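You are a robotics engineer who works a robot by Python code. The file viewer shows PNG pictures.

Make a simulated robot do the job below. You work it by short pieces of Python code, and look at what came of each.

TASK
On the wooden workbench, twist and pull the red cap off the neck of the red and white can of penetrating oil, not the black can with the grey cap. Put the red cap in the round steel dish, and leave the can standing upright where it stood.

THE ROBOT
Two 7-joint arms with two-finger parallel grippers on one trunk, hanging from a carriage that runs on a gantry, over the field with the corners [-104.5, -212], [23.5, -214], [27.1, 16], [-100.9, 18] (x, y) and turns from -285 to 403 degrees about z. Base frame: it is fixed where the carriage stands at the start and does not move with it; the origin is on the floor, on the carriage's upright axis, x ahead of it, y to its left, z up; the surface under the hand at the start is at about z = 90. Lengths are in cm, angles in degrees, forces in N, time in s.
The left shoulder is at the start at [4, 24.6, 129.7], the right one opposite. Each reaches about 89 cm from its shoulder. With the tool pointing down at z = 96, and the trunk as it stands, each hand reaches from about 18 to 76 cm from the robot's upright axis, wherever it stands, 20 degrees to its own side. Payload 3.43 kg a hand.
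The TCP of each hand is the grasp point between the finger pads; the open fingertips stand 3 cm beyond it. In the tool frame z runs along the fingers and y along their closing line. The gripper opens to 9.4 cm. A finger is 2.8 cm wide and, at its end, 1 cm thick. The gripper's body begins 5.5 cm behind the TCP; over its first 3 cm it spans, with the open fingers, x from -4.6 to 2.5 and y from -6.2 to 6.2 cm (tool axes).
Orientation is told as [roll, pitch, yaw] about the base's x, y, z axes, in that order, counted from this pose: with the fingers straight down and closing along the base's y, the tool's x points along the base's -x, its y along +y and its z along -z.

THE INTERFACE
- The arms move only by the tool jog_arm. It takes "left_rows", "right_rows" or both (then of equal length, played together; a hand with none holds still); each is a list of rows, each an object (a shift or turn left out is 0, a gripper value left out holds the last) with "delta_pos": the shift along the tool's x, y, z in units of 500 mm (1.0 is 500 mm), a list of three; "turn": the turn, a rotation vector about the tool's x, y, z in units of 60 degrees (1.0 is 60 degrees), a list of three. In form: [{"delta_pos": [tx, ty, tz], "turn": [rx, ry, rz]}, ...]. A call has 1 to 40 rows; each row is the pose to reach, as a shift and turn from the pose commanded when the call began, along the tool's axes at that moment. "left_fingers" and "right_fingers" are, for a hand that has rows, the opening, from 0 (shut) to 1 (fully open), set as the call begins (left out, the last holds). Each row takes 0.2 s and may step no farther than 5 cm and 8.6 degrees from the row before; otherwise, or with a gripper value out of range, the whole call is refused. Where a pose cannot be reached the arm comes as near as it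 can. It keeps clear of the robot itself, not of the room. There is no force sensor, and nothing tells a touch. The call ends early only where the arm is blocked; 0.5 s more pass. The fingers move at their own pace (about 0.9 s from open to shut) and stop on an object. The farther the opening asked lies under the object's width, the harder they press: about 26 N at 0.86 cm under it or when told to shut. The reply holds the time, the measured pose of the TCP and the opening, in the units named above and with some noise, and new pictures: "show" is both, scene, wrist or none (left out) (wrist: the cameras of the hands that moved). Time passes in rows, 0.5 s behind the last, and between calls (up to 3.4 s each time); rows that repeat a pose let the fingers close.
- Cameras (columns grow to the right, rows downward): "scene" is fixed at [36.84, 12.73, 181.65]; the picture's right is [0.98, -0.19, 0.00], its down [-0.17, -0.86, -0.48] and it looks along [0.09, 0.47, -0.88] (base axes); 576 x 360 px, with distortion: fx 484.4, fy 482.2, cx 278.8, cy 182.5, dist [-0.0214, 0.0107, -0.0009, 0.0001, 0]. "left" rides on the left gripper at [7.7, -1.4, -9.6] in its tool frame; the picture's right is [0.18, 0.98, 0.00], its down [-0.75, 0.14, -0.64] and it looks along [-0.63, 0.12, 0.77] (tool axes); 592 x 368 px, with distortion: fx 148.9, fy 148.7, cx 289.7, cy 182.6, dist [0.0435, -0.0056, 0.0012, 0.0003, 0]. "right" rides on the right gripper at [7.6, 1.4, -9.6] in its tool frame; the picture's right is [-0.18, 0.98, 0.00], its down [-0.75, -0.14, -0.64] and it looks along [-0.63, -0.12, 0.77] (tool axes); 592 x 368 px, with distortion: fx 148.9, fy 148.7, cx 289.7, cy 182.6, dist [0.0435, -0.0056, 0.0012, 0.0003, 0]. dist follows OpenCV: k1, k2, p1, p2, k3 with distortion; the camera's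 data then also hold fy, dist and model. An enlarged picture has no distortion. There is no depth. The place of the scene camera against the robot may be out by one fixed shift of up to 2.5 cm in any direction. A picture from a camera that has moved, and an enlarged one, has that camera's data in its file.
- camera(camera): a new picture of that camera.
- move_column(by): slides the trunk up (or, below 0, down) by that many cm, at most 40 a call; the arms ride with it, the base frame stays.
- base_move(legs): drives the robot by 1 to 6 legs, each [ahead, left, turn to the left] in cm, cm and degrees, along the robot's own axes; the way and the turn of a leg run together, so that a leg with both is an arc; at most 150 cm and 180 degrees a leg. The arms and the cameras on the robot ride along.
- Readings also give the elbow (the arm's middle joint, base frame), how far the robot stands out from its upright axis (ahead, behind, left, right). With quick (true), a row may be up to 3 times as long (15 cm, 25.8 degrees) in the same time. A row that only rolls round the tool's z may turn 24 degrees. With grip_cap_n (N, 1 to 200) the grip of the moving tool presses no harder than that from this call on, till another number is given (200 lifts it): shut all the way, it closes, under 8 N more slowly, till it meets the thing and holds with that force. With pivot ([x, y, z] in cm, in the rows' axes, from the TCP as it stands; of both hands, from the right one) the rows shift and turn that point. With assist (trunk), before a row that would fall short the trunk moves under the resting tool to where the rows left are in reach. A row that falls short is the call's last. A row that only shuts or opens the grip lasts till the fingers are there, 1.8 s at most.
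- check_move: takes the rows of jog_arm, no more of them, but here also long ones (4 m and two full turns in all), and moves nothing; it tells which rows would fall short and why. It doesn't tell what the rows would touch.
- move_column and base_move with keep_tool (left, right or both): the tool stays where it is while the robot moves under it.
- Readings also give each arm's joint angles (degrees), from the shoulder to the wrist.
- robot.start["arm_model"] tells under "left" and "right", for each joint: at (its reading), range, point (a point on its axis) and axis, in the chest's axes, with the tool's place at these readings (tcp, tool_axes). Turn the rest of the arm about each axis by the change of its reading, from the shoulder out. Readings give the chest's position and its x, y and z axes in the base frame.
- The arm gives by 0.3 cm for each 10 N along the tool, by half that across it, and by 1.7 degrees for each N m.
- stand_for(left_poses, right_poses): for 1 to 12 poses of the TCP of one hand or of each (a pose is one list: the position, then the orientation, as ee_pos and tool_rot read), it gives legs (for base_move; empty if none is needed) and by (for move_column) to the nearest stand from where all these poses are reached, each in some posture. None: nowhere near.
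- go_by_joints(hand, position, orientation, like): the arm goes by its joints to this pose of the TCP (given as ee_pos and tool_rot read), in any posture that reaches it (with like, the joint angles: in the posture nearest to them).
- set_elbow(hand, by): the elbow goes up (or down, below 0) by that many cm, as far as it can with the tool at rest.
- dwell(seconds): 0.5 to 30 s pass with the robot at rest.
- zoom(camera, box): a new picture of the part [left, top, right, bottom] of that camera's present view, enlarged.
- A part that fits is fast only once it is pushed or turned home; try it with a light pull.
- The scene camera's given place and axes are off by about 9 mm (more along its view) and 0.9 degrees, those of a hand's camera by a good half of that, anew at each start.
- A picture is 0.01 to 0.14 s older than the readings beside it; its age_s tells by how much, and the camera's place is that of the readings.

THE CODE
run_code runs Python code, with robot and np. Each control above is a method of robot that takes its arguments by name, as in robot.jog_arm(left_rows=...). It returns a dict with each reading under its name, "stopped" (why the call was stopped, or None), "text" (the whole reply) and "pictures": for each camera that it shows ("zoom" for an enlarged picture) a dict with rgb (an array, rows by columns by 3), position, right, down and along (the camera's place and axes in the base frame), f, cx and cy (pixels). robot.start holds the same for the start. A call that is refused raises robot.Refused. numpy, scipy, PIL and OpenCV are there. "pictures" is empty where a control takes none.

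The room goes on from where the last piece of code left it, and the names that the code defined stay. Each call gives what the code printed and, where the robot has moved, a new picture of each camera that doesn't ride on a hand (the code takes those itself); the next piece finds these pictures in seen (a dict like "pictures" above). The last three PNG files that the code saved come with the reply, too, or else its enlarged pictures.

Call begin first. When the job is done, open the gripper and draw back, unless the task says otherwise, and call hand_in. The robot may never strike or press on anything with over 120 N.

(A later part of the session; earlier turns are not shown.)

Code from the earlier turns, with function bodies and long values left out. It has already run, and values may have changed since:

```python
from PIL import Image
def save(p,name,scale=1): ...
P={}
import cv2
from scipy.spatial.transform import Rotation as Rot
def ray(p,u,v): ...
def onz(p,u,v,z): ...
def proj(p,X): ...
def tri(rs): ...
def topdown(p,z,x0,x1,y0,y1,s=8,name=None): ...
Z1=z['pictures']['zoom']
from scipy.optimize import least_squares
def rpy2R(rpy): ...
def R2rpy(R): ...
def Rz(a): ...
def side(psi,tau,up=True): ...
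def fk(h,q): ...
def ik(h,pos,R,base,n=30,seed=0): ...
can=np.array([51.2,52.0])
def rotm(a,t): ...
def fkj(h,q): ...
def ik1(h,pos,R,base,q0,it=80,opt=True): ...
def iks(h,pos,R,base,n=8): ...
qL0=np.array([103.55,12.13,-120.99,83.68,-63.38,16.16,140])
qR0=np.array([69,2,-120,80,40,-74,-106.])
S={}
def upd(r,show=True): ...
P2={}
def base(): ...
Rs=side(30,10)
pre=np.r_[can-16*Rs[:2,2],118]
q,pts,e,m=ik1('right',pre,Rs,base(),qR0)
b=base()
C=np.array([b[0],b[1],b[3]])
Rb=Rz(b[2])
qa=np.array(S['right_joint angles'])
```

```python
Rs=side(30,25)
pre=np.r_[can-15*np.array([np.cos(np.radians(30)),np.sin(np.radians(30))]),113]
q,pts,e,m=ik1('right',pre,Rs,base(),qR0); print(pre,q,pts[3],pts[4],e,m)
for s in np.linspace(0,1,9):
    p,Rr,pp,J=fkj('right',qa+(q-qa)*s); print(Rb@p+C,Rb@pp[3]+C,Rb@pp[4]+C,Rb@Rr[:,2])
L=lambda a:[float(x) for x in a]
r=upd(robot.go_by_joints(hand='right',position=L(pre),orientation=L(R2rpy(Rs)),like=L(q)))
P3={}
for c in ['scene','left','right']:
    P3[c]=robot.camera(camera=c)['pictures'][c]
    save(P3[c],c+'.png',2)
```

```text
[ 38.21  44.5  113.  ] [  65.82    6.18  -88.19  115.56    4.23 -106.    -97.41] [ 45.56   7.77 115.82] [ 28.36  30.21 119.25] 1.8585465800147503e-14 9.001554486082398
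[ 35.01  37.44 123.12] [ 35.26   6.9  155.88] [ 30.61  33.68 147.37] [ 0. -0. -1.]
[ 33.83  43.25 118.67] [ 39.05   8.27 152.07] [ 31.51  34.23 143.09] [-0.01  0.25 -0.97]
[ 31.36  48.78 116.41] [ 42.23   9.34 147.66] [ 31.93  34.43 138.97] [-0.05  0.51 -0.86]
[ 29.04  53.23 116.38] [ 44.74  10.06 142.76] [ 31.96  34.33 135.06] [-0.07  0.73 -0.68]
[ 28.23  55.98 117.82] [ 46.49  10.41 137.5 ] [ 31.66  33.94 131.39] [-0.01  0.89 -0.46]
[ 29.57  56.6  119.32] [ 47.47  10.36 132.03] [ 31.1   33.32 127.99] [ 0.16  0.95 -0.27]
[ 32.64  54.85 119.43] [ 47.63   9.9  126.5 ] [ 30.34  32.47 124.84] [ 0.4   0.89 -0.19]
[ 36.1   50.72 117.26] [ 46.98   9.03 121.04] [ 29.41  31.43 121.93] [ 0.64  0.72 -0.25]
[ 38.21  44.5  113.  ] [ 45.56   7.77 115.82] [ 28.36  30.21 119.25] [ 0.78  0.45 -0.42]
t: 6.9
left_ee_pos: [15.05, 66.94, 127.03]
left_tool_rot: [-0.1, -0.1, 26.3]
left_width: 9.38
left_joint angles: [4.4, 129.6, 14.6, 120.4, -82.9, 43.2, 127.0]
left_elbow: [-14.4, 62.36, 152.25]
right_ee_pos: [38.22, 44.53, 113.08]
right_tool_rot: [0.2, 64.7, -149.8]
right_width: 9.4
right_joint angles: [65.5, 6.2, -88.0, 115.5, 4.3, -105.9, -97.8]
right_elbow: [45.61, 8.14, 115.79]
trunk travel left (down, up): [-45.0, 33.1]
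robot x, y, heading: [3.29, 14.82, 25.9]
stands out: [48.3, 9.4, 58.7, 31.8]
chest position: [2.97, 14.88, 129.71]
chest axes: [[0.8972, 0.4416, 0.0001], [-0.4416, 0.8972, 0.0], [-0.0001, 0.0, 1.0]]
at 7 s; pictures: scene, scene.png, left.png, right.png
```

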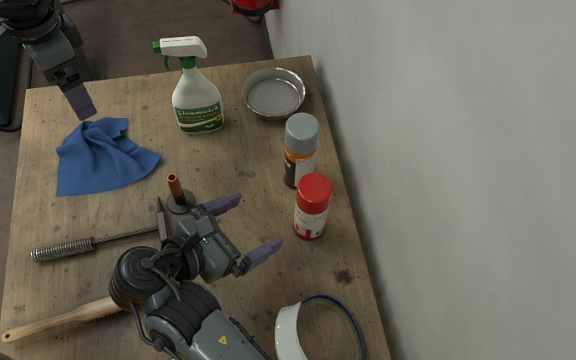

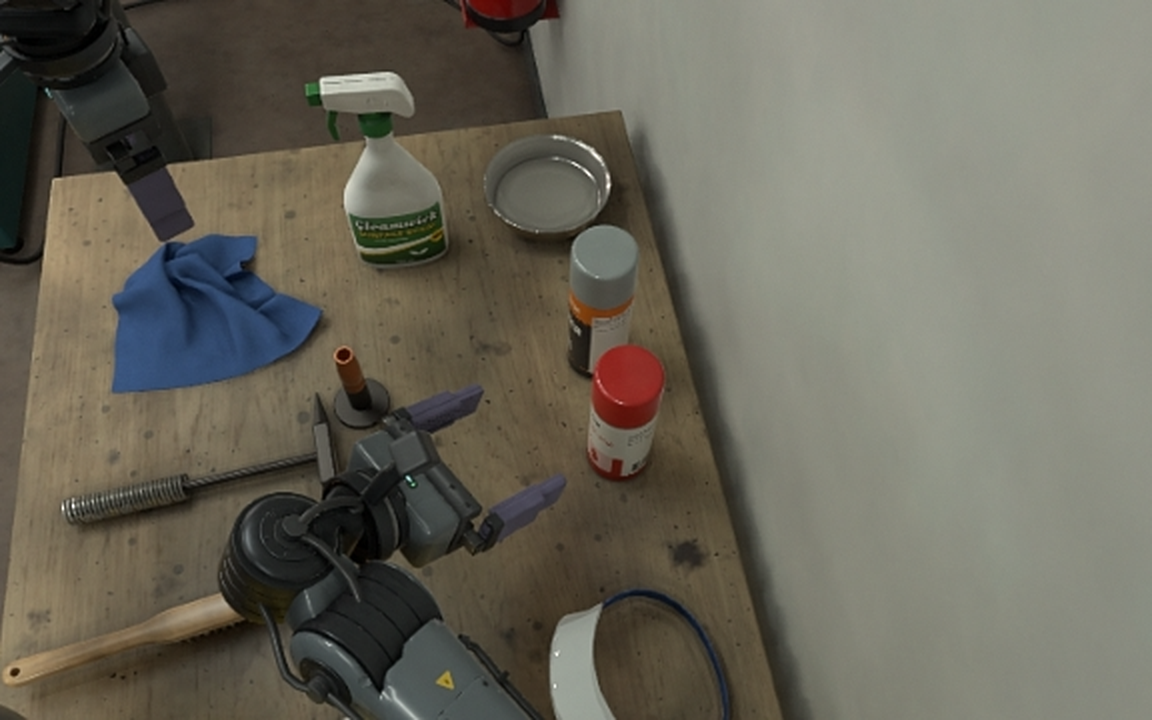

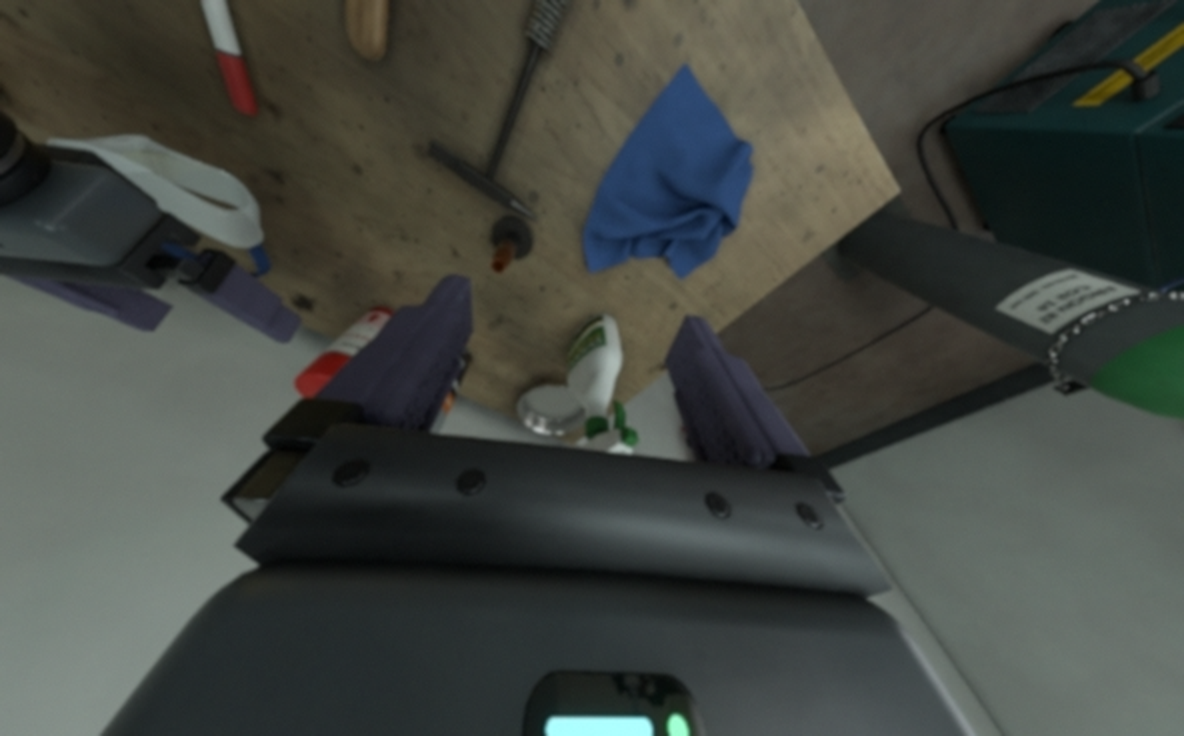

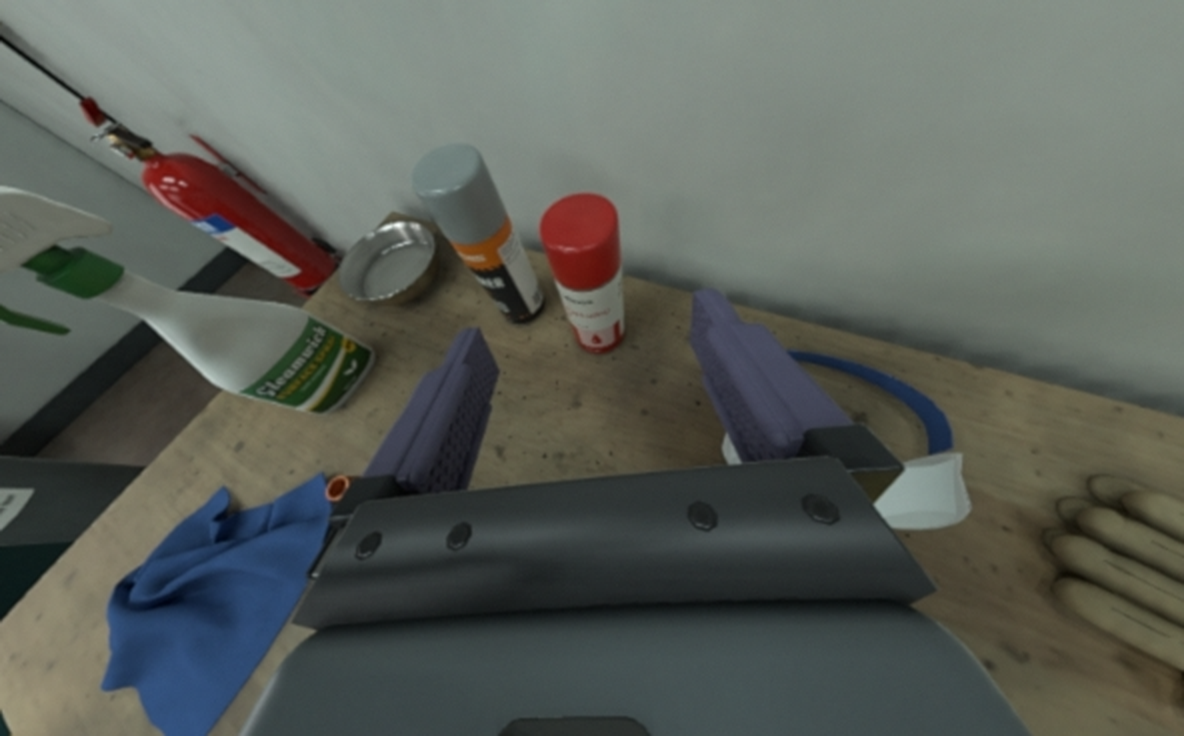

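```python
obs={
'captop':[(P['left'],318.5,190.5),(P2['right'],331.7,204.5),(P3['right'],289.5,111.5),(P['scene'],314.5,187)],
'spot':[(P['left'],276,163.7),(P2['right'],283,169),(P['right'],419.5,139),(P2['left'],151.5,151),(P['scene'],343,277)],
'nozzle':[(P['left'],409,78.5),(P2['right'],445,96),(P3['right'],168.7,244.3),(P2['left'],249.5,132),(P3['scene'],172,177)],
'cloth':[(P['left'],441.5,67),(P2['right'],470,86.5),(P3['right'],162,236.5),(P2['left'],294,136),(P3['scene'],161,155)],
}
for k,v in obs.items():
    print(k,tri([ray(*o) for o in v])[0],np.array(tri([ray(*o) for o in v])[1]),'noscene',tri([ray(*o) for o in v[:-1]])[0])
z=robot.zoom(camera='right',box=[200,60,360,185]); Z3=z['pictures']['zoom']; save(Z3,'z3.png',2)
def cyl(p,c,r,zs,img=None,s=2,col=(0,255,0)):
    if img is None: img=cv2.resize(p['rgb'],None,fx=s,fy=s,interpolation=cv2.INTER_CUBIC)
    t=np.linspace(0,2*np.pi,60)
    for z in zs:
        uv=(proj(p,np.stack([c[0]+r*np.cos(t),c[1]+r*np.sin(t),np.full(60,z)],1))+0.5)*s-0.5
        cv2.polylines(img,[np.round(uv*8).astype(np.int32)],False,col,1,cv2.LINE_AA,3)
    return img
Image.fromarray(cyl(Z3,(50.6,51.6),3.0,(90.5,103,108.3))).save('z3o.png')
Image.fromarray(cyl(Z1,(50.6,51.6),3.0,(90.5,103,108.3))).save('z1o.png')
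```

```text
captop [ 50.48  51.51 108.29] [0.57 0.74 0.37 0.98] noscene [ 51.82  52.65 107.02]
spot [55.38 40.14 91.33] [0.36 0.59 0.4  0.35 1.52] noscene [55.77 40.5  91.18]
nozzle [ 25.46  62.35 101.55] [0.34 0.8  0.51 0.35 1.03] noscene [ 25.44  62.6  101.68]
cloth [22.41 73.58 92.9 ] [0.27 0.73 0.57 0.57 1.03] noscene [22.39 73.9  92.93]
at 7 s; pictures: z3.png, z3o.png, z1o.png
```

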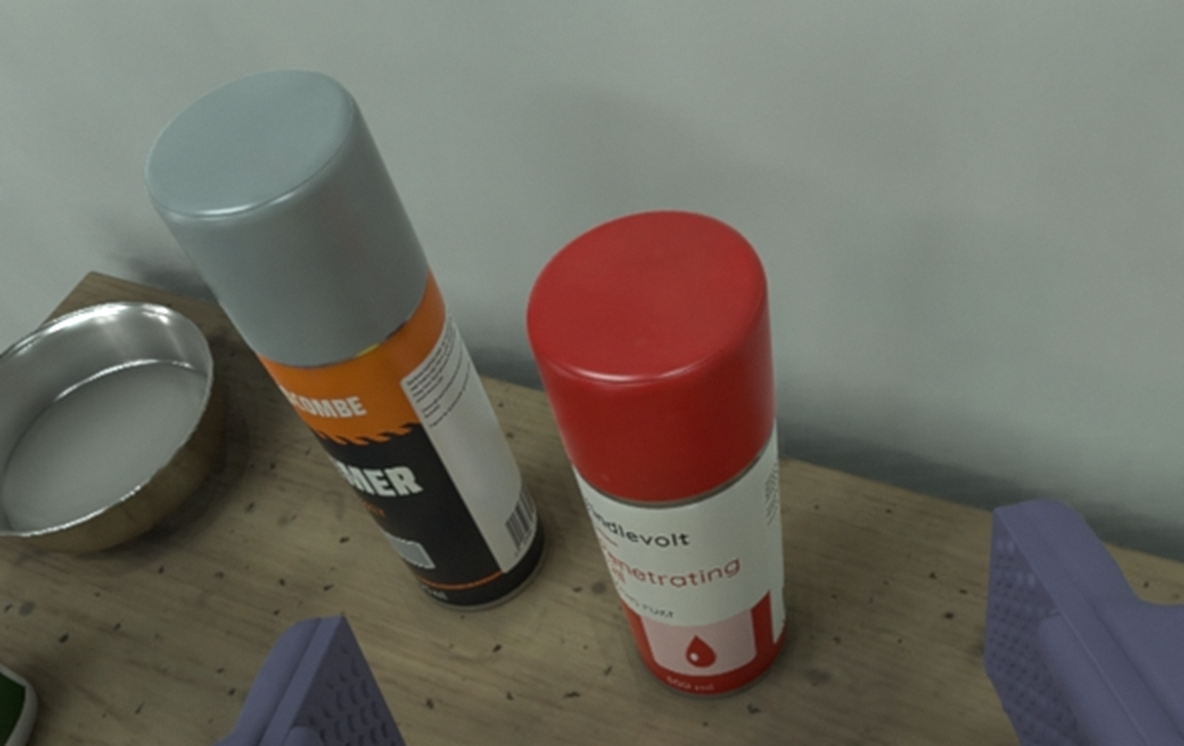

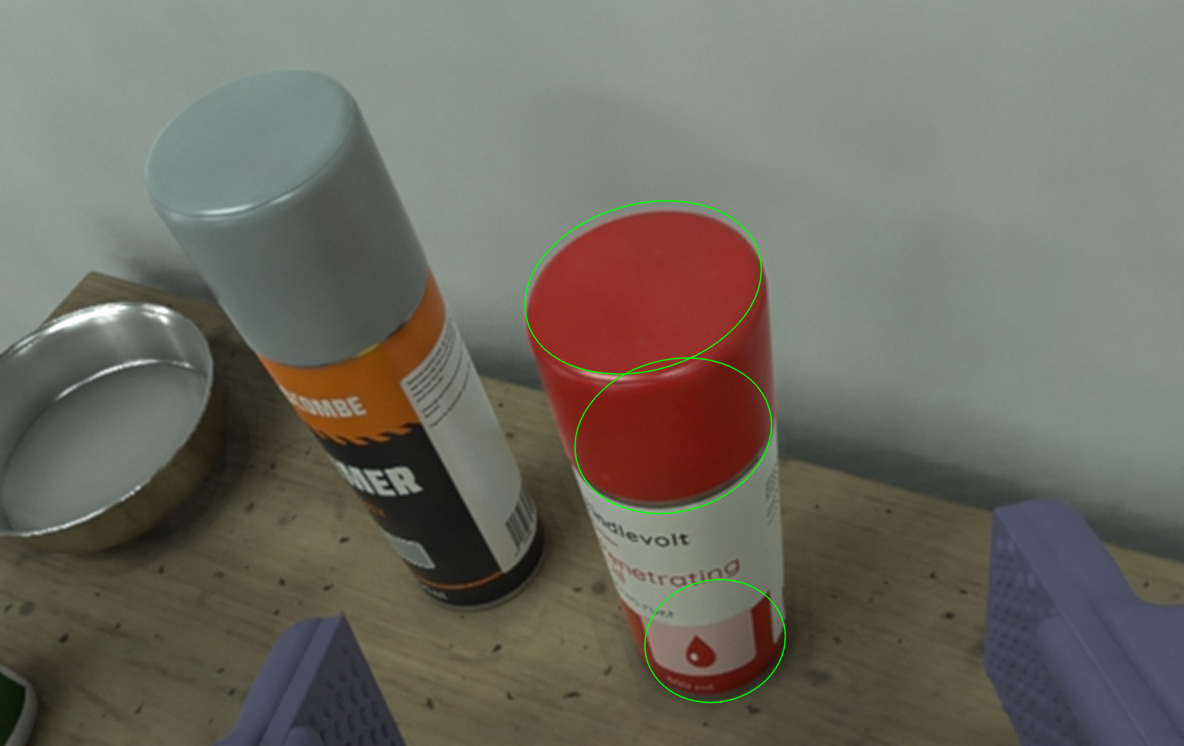

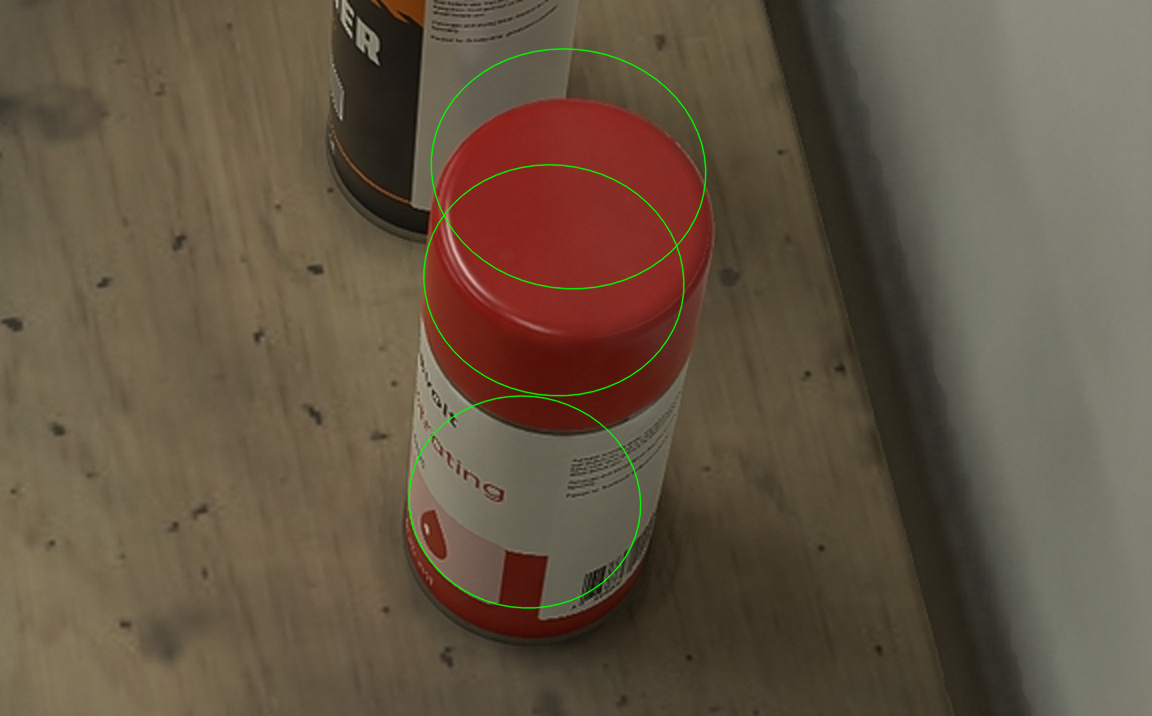

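```python
CMD={}
def meas(h): return np.array(S[h+'_ee_pos'],float), rpy2R(S[h+'_tool_rot'])
def sync(h=None):
    for k in ([h] if h else ['left','right']): CMD[k]=meas(k)
sync()
def mkrows(h,wps,step=2.5,ang=6.0,n=None):
    p0,Ra=CMD[h]; rows=[]; pa,Rp=p0,Ra
    for (p,R) in wps:
        p=np.array(p,float); rv=Rot.from_matrix(Rp.T@R).as_rotvec()
        k=n or max(1,int(np.ceil(max(np.linalg.norm(p-pa)/step,np.degrees(np.linalg.norm(rv))/ang))))
        for i in range(1,k+1):
            s=i/k; pi=pa+(p-pa)*s; Ri=Rp@Rot.from_rotvec(rv*s).as_matrix()
            rows.append({'delta_pos':L(Ra.T@(pi-p0)/50),'turn':L(np.degrees(Rot.from_matrix(Ra.T@Ri).as_rotvec())/60)})
        pa,Rp=p,R
    return rows
def brief():
    for h in('left','right'): print(h,S[h+'_ee_pos'],S[h+'_tool_rot'],'w',S[h+'_width'],'q',S[h+'_joint angles'],'elb',S[h+'_elbow'])
    print('t',S['t'],'chest',S['chest position'],'stopped',S['stopped'])
def go(h,p=None,R=None,f=None,step=2.5,ang=6.0,via=(),hold=0,n=None,quiet=False,**kw):
    p=CMD[h][0] if p is None else np.array(p,float); R=CMD[h][1] if R is None else R
    rows=mkrows(h,list(via)+[(p,R)],step,ang,n); rows+= [rows[-1]]*hold
    a={h+'_rows':rows}
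    if f is not None: a[h+'_fingers']=f
    r=upd(robot.jog_arm(**a,**kw),False)
    CMD[h]=(p,R)
    mp,mR=meas(h)
    print(h,'err',mp-p,np.degrees(Rot.from_matrix(mR@R.T).as_rotvec()),'w',S[h+'_width'])
    if r['stopped']: print('STOPPED',r['text']); sync(h)
    elif not quiet: brief()
    return r
def chk(h,p,R,via=(),step=3,ang=8):
    print(robot.check_move(**{h+'_rows':mkrows(h,list(via)+[(p,R)],step,ang)})['text'])
VIEWS=[('left',P['left']),('right',P['right']),('left',P2['left']),('right',P2['right']),('right',P3['right']),('scene',P3['scene'])]
def snap(c,name=None,keep=False,s=2):
    p=robot.camera(camera=c)['pictures'][c]
    if keep: VIEWS.append((c,p))
    if name: save(p,name,s)
    return p
r=upd(robot.move_column(by=5),False); sync(); brief()
chk('left',[44,58,125],rpy2R([0,0,10]))
chk('left',[50.7,51.6,106.5],rpy2R([0,0,10]),via=[([50.7,51.6,125],rpy2R([0,0,10]))])
```

```text
left [15.21, 66.77, 132.06] [-0.1, -0.1, 26.3] w 9.38 q [4.5, 129.8, 14.6, 120.4, -82.8, 43.3, 126.9] elb [-14.33, 62.19, 157.2]
right [38.2, 44.49, 117.97] [0.2, 64.9, -149.7] w 9.4 q [66.2, 6.2, -88.8, 115.6, 6.1, -106.0, -98.7] elb [45.94, 7.72, 121.07]
t 8.1 chest [3.01, 14.81, 134.57] stopped None
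left hand would fall short: row 10, 11 (row 10: joint 2, 5 at its end (1 is at the shoulder); short by 2.0 cm and 1.0 degrees; another posture of the arm reaches the last pose; with assist the robot looks for a place from which the rows are in reach)
left hand would fall short: row 10, 11, 12, 13, 14, 15, 16, 17, 18, 19, 20, 21 (row 10: joint 2, 5 at its end (1 is at the shoulder); short by 2.5 cm and 1.0 degrees; another posture of the arm reaches the last pose; with assist the robot looks for a place from which the rows are in reach)
at 8 s; pictures: scene
```

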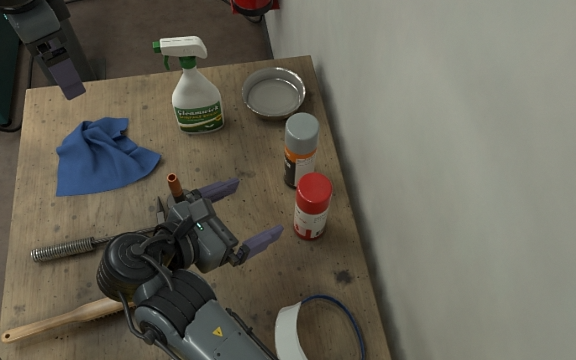

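```python
snap('right',keep=True)
can=np.array([50.7,51.6])
dirv=np.array([np.cos(np.radians(30)),np.sin(np.radians(30))])
go('right',np.r_[can-11*dirv,105],side(30,15))
snap('right','right.png',keep=True)
def simj(h,q,n=9):
    b=base(); C=np.array([b[0],b[1],b[3]]); Rb=Rz(b[2]); qa=np.array(S[h+'_joint angles'])
    for s in np.linspace(0,1,n):
        p,Rr,pp,J=fkj(h,qa+(q-qa)*s); print('tcp',Rb@p+C,'elb',Rb@pp[3]+C,'j5',Rb@pp[4]+C,'z',Rb@Rr[:,2])
tp=np.array([36,64,131.])
q,pts,e,m=ik1('left',tp,rpy2R([0,0,10]),base(),qL0); print(q,e,m)
simj('left',q)
qLpre=q
```

```text
right err [0.12 0.   0.14] [ 0.15 -0.26 -0.2 ] w 9.4
left [15.22, 66.78, 132.08] [-0.1, -0.1, 26.3] w 9.38 q [4.5, 129.8, 14.6, 120.4, -82.8, 43.3, 126.9] elb [-14.33, 62.19, 157.2]
right [41.29, 46.1, 105.14] [0.0, 75.3, -150.2] w 9.4 q [77.8, -0.4, -119.7, 99.9, 5.6, -95.9, -66.7] elb [45.72, 11.48, 126.11]
t 9.7 chest [3.02, 14.82, 134.58] stopped None
[ 145.05   31.07 -138.54   90.81  -77.12   44.43  118.45] 1.3927983662781669e-14 6.877391446967323
tcp [ 15.08  66.81 131.94] elb [-14.4   62.14 157.05] j5 [ 14.07  61.52 156.62] z [ 0.  0. -1.]
tcp [ 12.62  69.87 129.31] elb [-20.2   64.47 150.03] j5 [  7.57  69.41 154.04] z [ 0.2  -0.19 -0.96]
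tcp [ 14.08  70.   125.14] elb [-21.25  67.14 142.28] j5 [  5.52  74.7  148.42] z [ 0.34 -0.39 -0.86]
tcp [ 18.95  67.54 121.78] elb [-17.78  69.86 136.25] j5 [  8.98  76.92 142.98] z [ 0.38 -0.56 -0.74]
tcp [ 25.09  63.3  120.31] elb [-11.25  71.97 133.8 ] j5 [ 16.21  75.83 140.32] z [ 0.31 -0.67 -0.68]
tcp [ 30.42  58.92 120.39] elb [ -3.76  72.68 135.69] j5 [ 24.2   71.92 141.08] z [ 0.18 -0.69 -0.71]
tcp [ 34.04  56.66 121.47] elb [  2.53  71.31 141.41] j5 [ 30.47  66.62 144.35] z [ 0.06 -0.57 -0.82]
tcp [ 36.03  58.35 124.29] elb [  6.02  67.49 149.48] j5 [ 33.94  61.83 149.15] z [-0.   -0.33 -0.94]
tcp [ 36.  64. 131.] elb [  5.99  61.24 157.9 ] j5 [ 34.27  58.81 155.58] z [-0.  0. -1.]
at 10 s; pictures: scene, right.png
```

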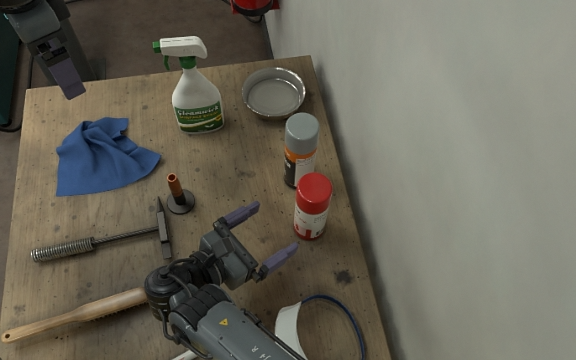

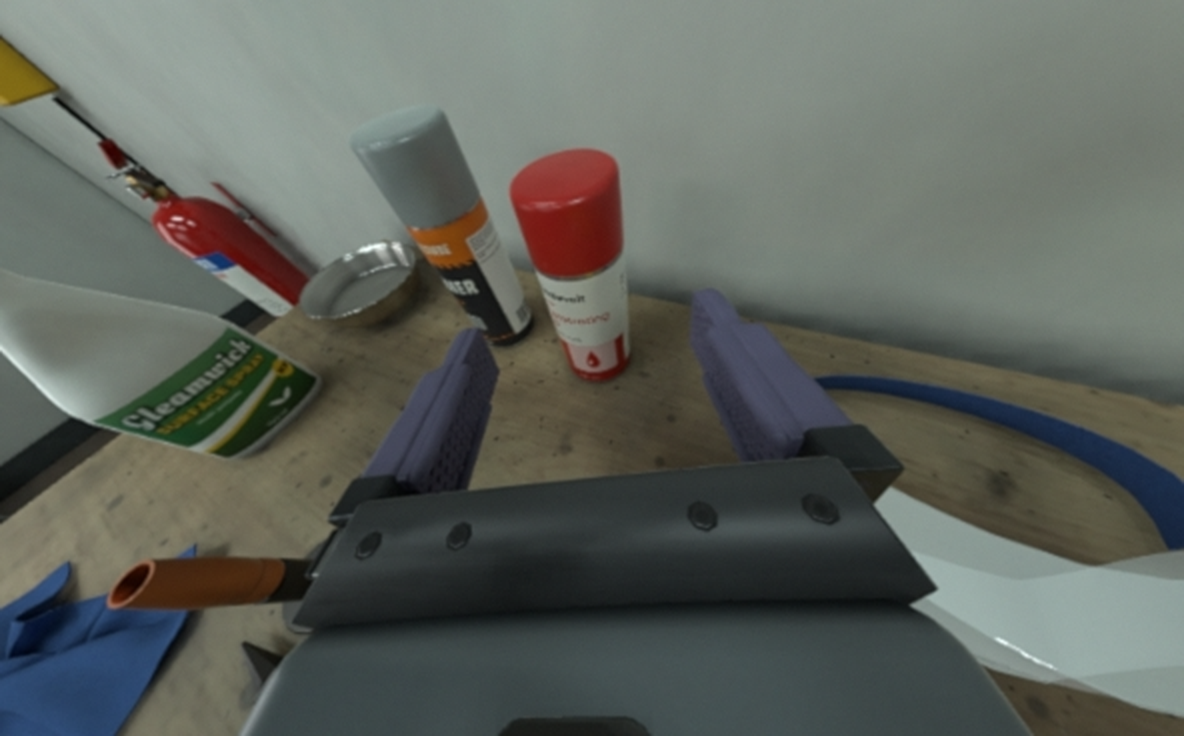

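```python
try:
    r=upd(robot.go_by_joints(hand='left',position=L(tp),orientation=[0,0,10],like=L(qLpre)),False); sync('left'); brief()
    snap('left','left.png',keep=True)
    chk('left',[50.7,51.6,106.5],rpy2R([0,0,10]),via=[([50.7,51.6,125],rpy2R([0,0,10]))])
except robot.Refused as e: print(e)
```

```text
left [35.83, 63.98, 131.01] [-0.2, -0.1, 10.3] w 9.38 q [145.1, 31.4, -138.6, 91.2, -76.8, 44.3, 119.0] elb [6.02, 61.37, 157.87]
right [41.21, 46.17, 105.09] [0.0, 75.2, -149.9] w 9.4 q [77.8, -0.4, -120.0, 100.1, 7.1, -95.9, -68.0] elb [45.72, 11.48, 126.11]
t 15.3 chest [3.01, 14.82, 134.58] stopped None
every row is in reach
at 15 s; pictures: scene, left.png
```

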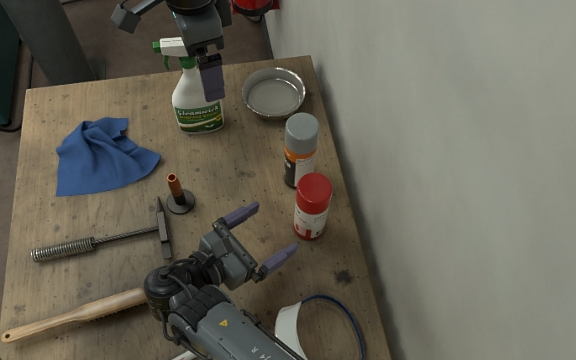

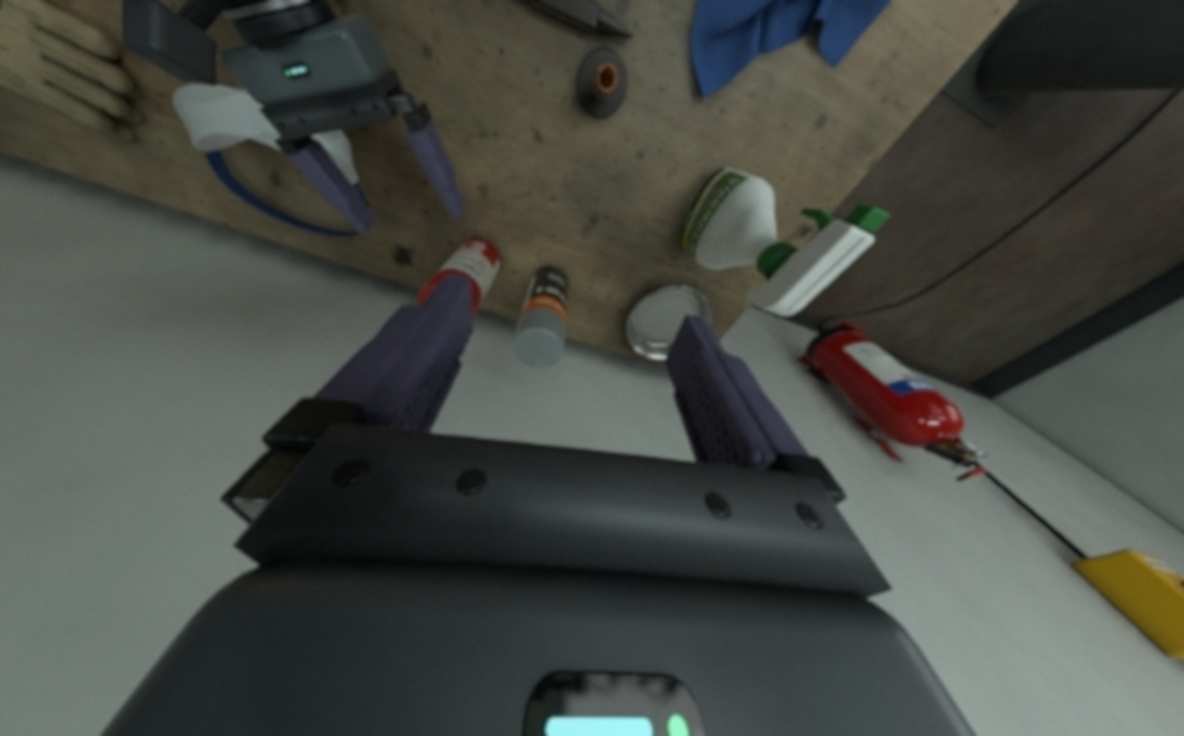

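```python
go('left',[47,62,124],rpy2R([0,0,10]))
snap('left','l1.png',keep=True)
go('left',[48,52,123],rpy2R([0,0,10]))
snap('left','l2.png',keep=True)
snap('right','r2.png',keep=False)
```

```text
left err [ 0.23 -0.08 -0.19] [ 0.18  0.13 -0.2 ] w 9.38
left [47.23, 61.92, 123.81] [0.2, 0.1, 9.8] w 9.38 q [127.4, 16.4, -136.7, 70.4, -70.7, 44.4, 120.2] elb [17.11, 57.82, 152.92]
right [41.22, 46.18, 105.1] [0.0, 75.2, -149.9] w 9.4 q [77.8, -0.4, -120.0, 100.0, 7.1, -95.9, -68.0] elb [45.72, 11.48, 126.11]
t 16.9 chest [3.0, 14.82, 134.59] stopped None
left err [0.15 0.06 0.03] [ 0.41 -0.03 -0.2 ] w 9.38
left [48.15, 52.06, 123.03] [0.4, -0.1, 9.8] w 9.38 q [127.5, 12.8, -128.6, 79.2, -69.2, 40.7, 134.9] elb [18.55, 55.63, 153.52]
right [41.23, 46.18, 105.12] [0.0, 75.2, -149.9] w 9.4 q [77.8, -0.3, -119.9, 100.1, 7.1, -95.9, -68.0] elb [45.72, 11.48, 126.11]
t 18.3 chest [3.01, 14.83, 134.56] stopped None
at 18 s; pictures: scene, l1.png, l2.png, r2.png
```

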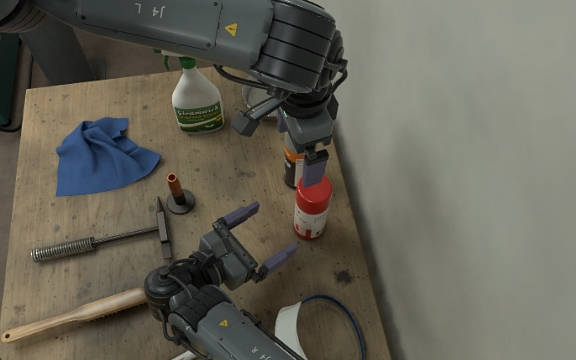

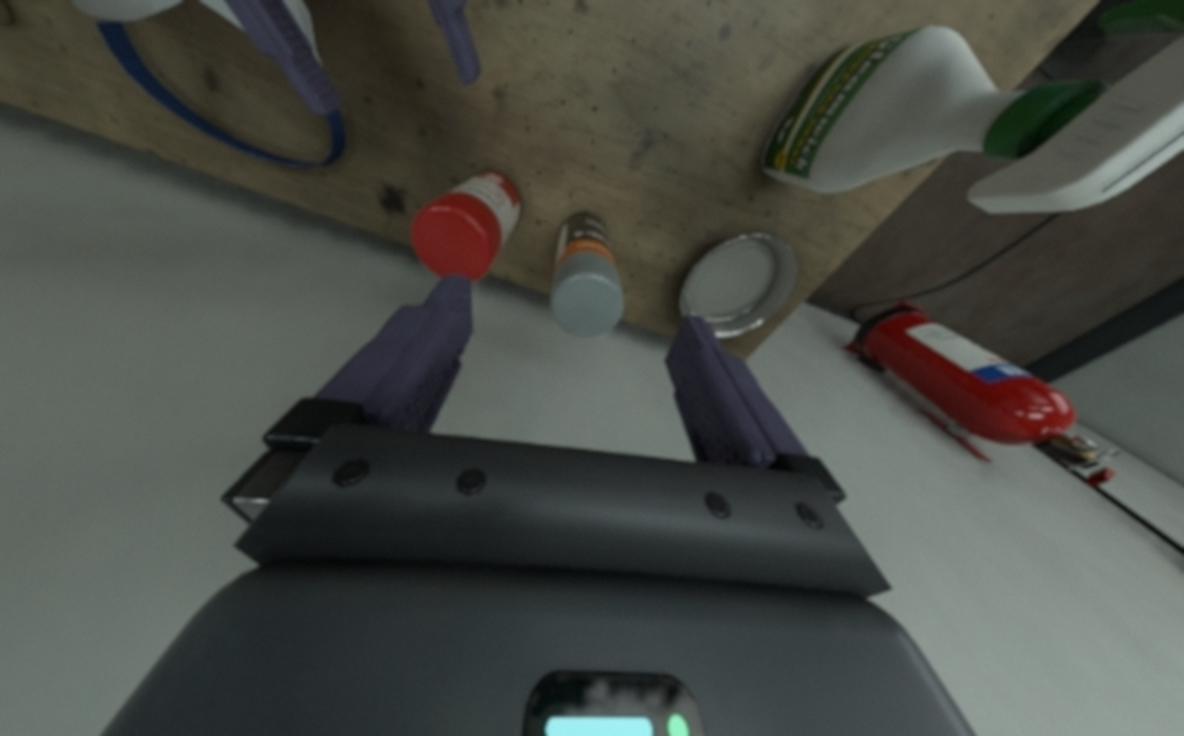

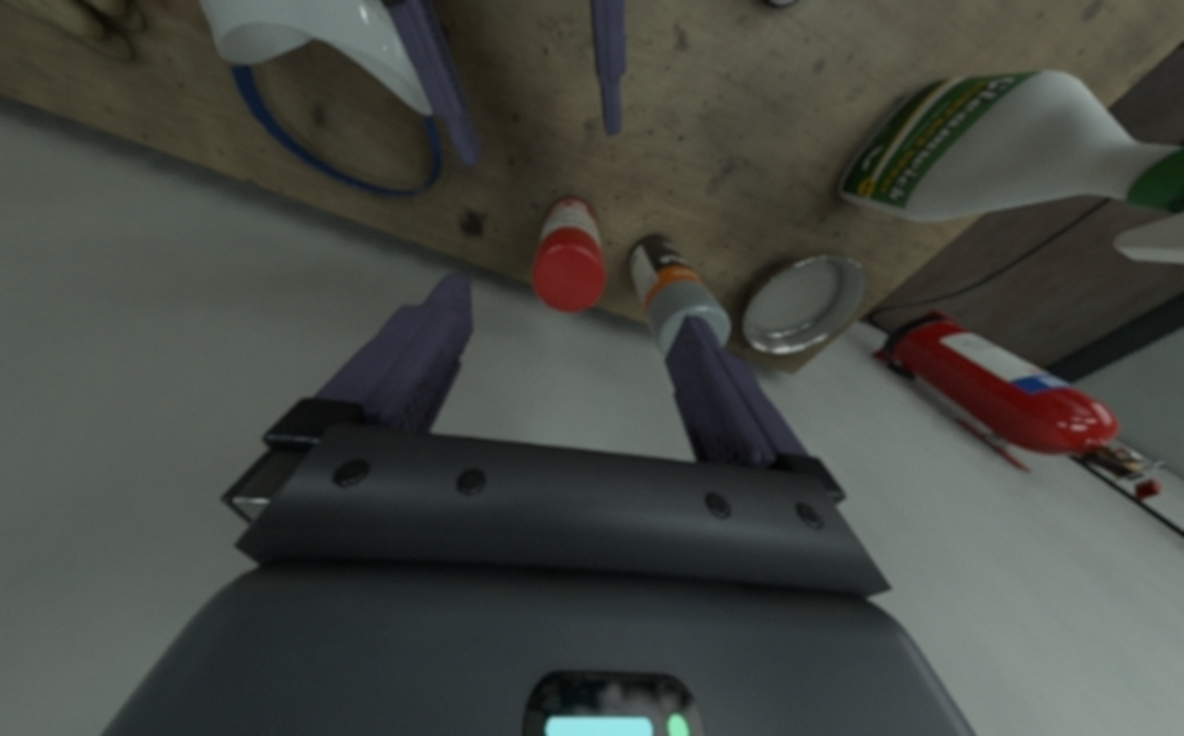

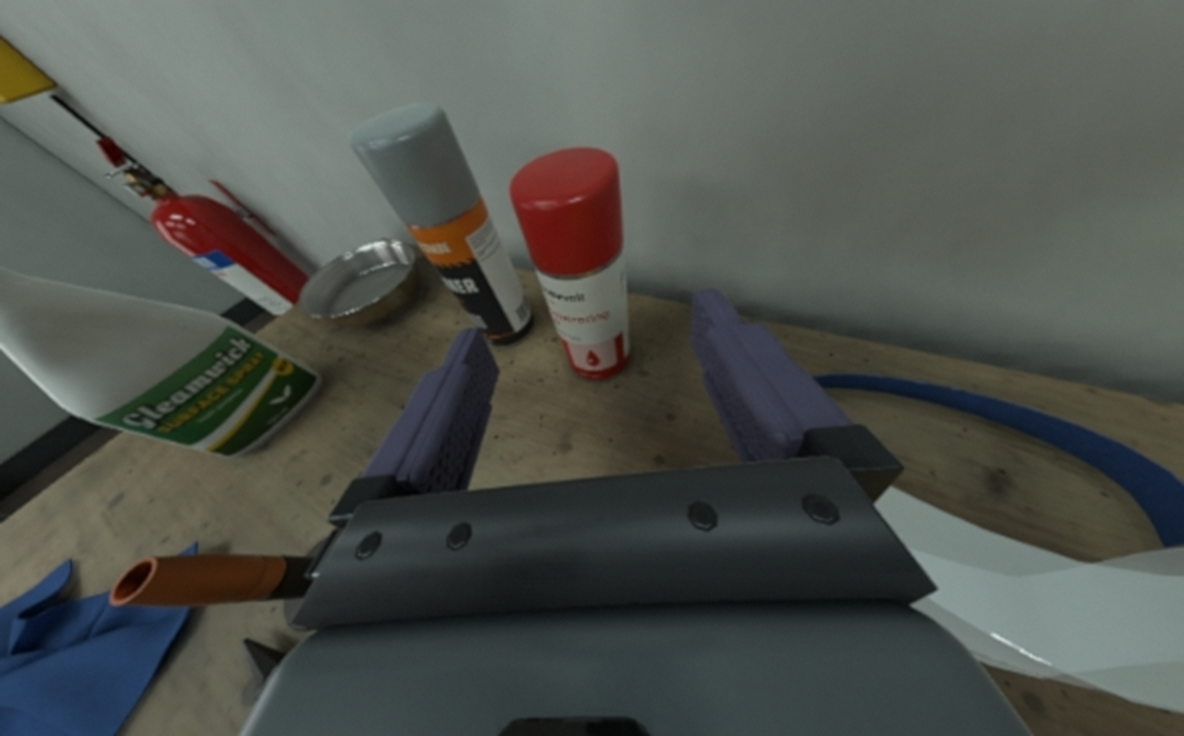

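```python
from scipy.ndimage import gaussian_filter
sc=5; X0,X1,Y0,Y1=0,62,10,98; zr=90.5
def rect(p):
    xs=np.arange(X0,X1,1/sc); ys=np.arange(Y0,Y1,1/sc)
    X,Y=np.meshgrid(xs,ys); pts=np.stack([X.ravel(),Y.ravel(),np.full(X.size,zr)],1)
    uv=proj(p,pts).reshape(X.shape+(2,)).astype(np.float32)
    d=((pts-p['position'])@p['along']).reshape(X.shape); rr=np.linalg.norm(pts-p['position'],axis=1).reshape(X.shape)
    uv[d<0.38*rr]=-10
    im=cv2.remap(p['rgb'],uv[...,0],uv[...,1],cv2.INTER_CUBIC).astype(np.float32)
    r,g,b=im[...,0],im[...,1],im[...,2]
    sm=cv2.GaussianBlur(im,(0,0),2); 
    wood=(sm[...,0]>sm[...,2]*1.08)&(sm[...,0]<sm[...,1]*1.4)&(sm[...,0]>sm[...,1]*0.98)&(sm[...,1]>sm[...,2]*1.06)&(sm.sum(2)>70)
    gl=np.log(im.mean(2).clip(5)); hp=gaussian_filter(gl,1.3)-gaussian_filter(gl,7)
    return hp.astype(np.float32),wood
RV=[rect(p) for c,p in VIEWS]
ref=5; hw=18; sr=20; M=[]
for ri in (5,2+0,4,7,9):
  H,W=RV[ri][0].shape
  for i,(c,p) in enumerate(VIEWS):
    if i==ri: continue
    n=0
    for y in range(hw+sr,H-hw-sr,16):
      for x in range(hw+sr,W-hw-4,16):
        if RV[ri][1][y-hw-4:y+hw+5,x-hw-4:x+hw+5].mean()<0.985: continue
        T=RV[ri][0][y-hw:y+hw+1,x-hw:x+hw+1]
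        A=RV[i][0][y-hw-sr:y+hw+sr+1,x-hw-sr:x+hw+sr+1]
        m=cv2.matchTemplate(A,T,cv2.TM_CCOEFF_NORMED); _,mx,_,(a,b)=cv2.minMaxLoc(m)
        if mx<0.72 or a in(0,m.shape[1]-1) or b in (0,m.shape[0]-1): continue
        xx,yy=x+a-sr,y+b-sr
        if RV[i][1][yy-hw:yy+hw+1,xx-hw:xx+hw+1].mean()<0.97: continue
        dx=0.5*(m[b,a-1]-m[b,a+1])/(m[b,a-1]-2*m[b,a]+m[b,a+1]); dy=0.5*(m[b-1,a]-m[b+1,a])/(m[b-1,a]-2*m[b,a]+m[b+1,a])
        M.append((ri,i,X0+x/sc,Y0+y/sc,X0+(xx+dx)/sc,Y0+(yy+dy)/sc)); n+=1
    print((ri,i,n),end=' ')
M=np.array(M); print(len(M))
cams=['left','right','scene']
def corr(c,p,x):
    k=cams.index(c); A=np.stack([p['right'],p['down'],p['along']],1)
    A2=A@Rot.from_rotvec(np.radians(x[6*k+3:6*k+6])).as_matrix()
    q=dict(p); q['position']=p['position']+A@x[6*k:6*k+3]; q['right'],q['down'],q['along']=A2.T
    return q
def loc(i,xy):
    p=VIEWS[i][1]; A=np.stack([p['right'],p['down'],p['along']],1)
    return (np.c_[xy,np.full(len(xy),zr)]-p['position'])@A
def res(x):
    out=np.zeros((len(M),2))
    for i,(c,p) in enumerate(VIEWS):
        q=corr(c,p,x); A=np.stack([q['right'],q['down'],q['along']],1)
        for col,sl,sg in((0,slice(2,4),1),(1,slice(4,6),-1)):
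            m=M[:,col]==i
            if m.any():
                d=loc(i,M[m,sl])@A.T; g=q['position']+d*((x[18]-q['position'][2])/d[:,2:3]); out[m]+=sg*g[:,:2]
    pri=x[:18]/np.array([.35,.35,.5,.4,.4,.4]*2+[1.2,1.2,1.5,.7,.7,.7])
    return np.r_[out.ravel()/0.5,pri]
x0=np.r_[np.zeros(18),90.5]
s=least_squares(res,x0,loss='soft_l1',f_scale=0.6); XC=s.x
print(XC[:18].reshape(3,6),XC[18]); print('before',np.median(np.abs(res(x0)[:-18]))*.5,'after',np.median(np.abs(res(XC)[:-18]))*.5)
```

```text
(5, 0, 28) (5, 1, 6) (5, 2, 28) (5, 3, 21) (5, 4, 9) (5, 6, 7) (5, 7, 11) (5, 8, 23) (5, 9, 15) (5, 10, 24) (2, 0, 57) (2, 1, 9) (2, 3, 47) (2, 4, 13) (2, 5, 32) (2, 6, 10) (2, 7, 9) (2, 8, 35) (2, 9, 18) (2, 10, 20) (4, 0, 15) (4, 1, 8) (4, 2, 8) (4, 3, 11) (4, 5, 7) (4, 6, 12) (4, 7, 7) (4, 8, 7) (4, 9, 6) (4, 10, 6) (7, 0, 12) (7, 1, 1) (7, 2, 10) (7, 3, 8) (7, 4, 13) (7, 5, 13) (7, 6, 4) (7, 8, 11) (7, 9, 7) (7, 10, 7) (9, 0, 26) (9, 1, 4) (9, 2, 15) (9, 3, 13) (9, 4, 10) (9, 5, 22) (9, 6, 6) (9, 7, 6) (9, 8, 30) (9, 10, 27) 754
[[ 0.17 -0.07  0.67  0.28  0.11 -0.01]
 [-0.36 -0.85  0.59 -0.48  0.32 -0.02]
 [ 0.17 -0.11 -1.17  0.79  0.22 -0.9 ]] 90.03297670367124
before 0.4568013190531488 after 0.05529427572164636
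at 18 s; pictures: none, as the robot has not moved
```

```python
def cc(i): return corr(*VIEWS[i],XC)
def T(o): 
    X,e=tri([ray(cc(i),u,v) for i,u,v in o]); return X,np.array(e)
print('captop',T([(0,318.5,190.5),(3,331.7,204.5),(4,289.5,111.5),(5,314.5,187),(7,282.5,88),(9,226.5,121.5),(10,284,139)]))
print('greytop',T([(5,302,126),(4,223.5,84.5),(8,269.5,174),(9,293,152)]))
print('dishrim',T([(5,273.5,92),(4,194,131),(9,369,142),(10,402,152)]))
print('nozzle',T([(0,409,78.5),(3,445,96),(4,168.7,244.3),(2,249.5,132),(5,172,177)]))
print('corner',onz(cc(5),310.5,55.5,90),onz(cc(5),389,358,90))
ims=[]
for p,c in((Z1,'scene'),(Z3,'right')):
    ims.append(cyl(corr(c,p,XC),(51.0,51.7),3.15,(90,102.7,107.3))[:700,300:900])
z=robot.zoom(camera='left',box=[230,80,350,180]); Z2=z['pictures']['zoom']
ims.append(cyl(corr('left',Z2,XC),(51.0,51.7),3.15,(90,102.7,107.3))[:700,300:900])
Image.fromarray(np.hstack(ims)).save('ov.png')
```

```text
captop (array([ 51.51,  52.5 , 107.13]), array([0.22, 0.11, 0.19, 0.09, 0.33, 0.15, 0.07]))
greytop (array([ 51.81,  64.61, 109.27]), array([0.13, 0.17, 0.2 , 0.12]))
dishrim (array([49.77, 87.03, 93.12]), array([0.49, 0.23, 0.39, 0.39]))
nozzle (array([ 25.66,  63.03, 100.74]), array([0.12, 0.08, 0.08, 0.04, 0.2 ]))
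corner [ 62.34 100.12  90.  ] [60.64 23.87 90.  ]
at 18 s; pictures: ov.png
```

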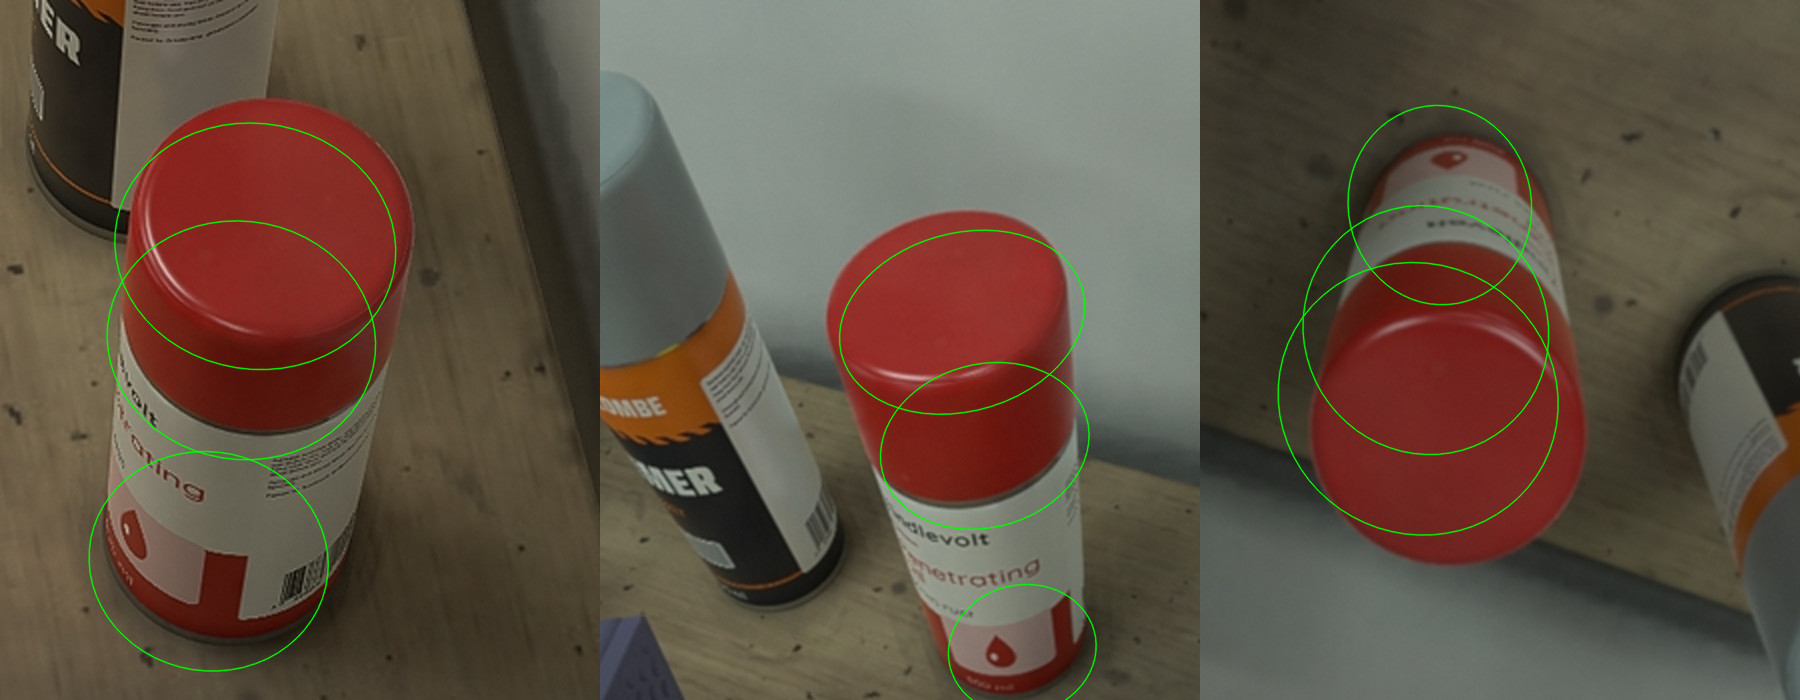

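```python
can=np.array([51.45,52.5])
ims=[]
for p,c in((Z1,'scene'),(Z3,'right'),(Z2,'left')):
    ims.append(cyl(corr(c,p,XC),can,3.2,(90,102.3,107.0))[:716,300:900])
Image.fromarray(np.hstack(ims)).save('ov.png')
z=robot.zoom(camera='scene',box=[130,170,330,330]); save(z['pictures']['zoom'],'zr.png',2)
z=robot.zoom(camera='scene',box=[210,50,370,200]); save(z['pictures']['zoom'],'zl.png',2)
```

```text
at 18 s; pictures: ov.png, zr.png, zl.png
```

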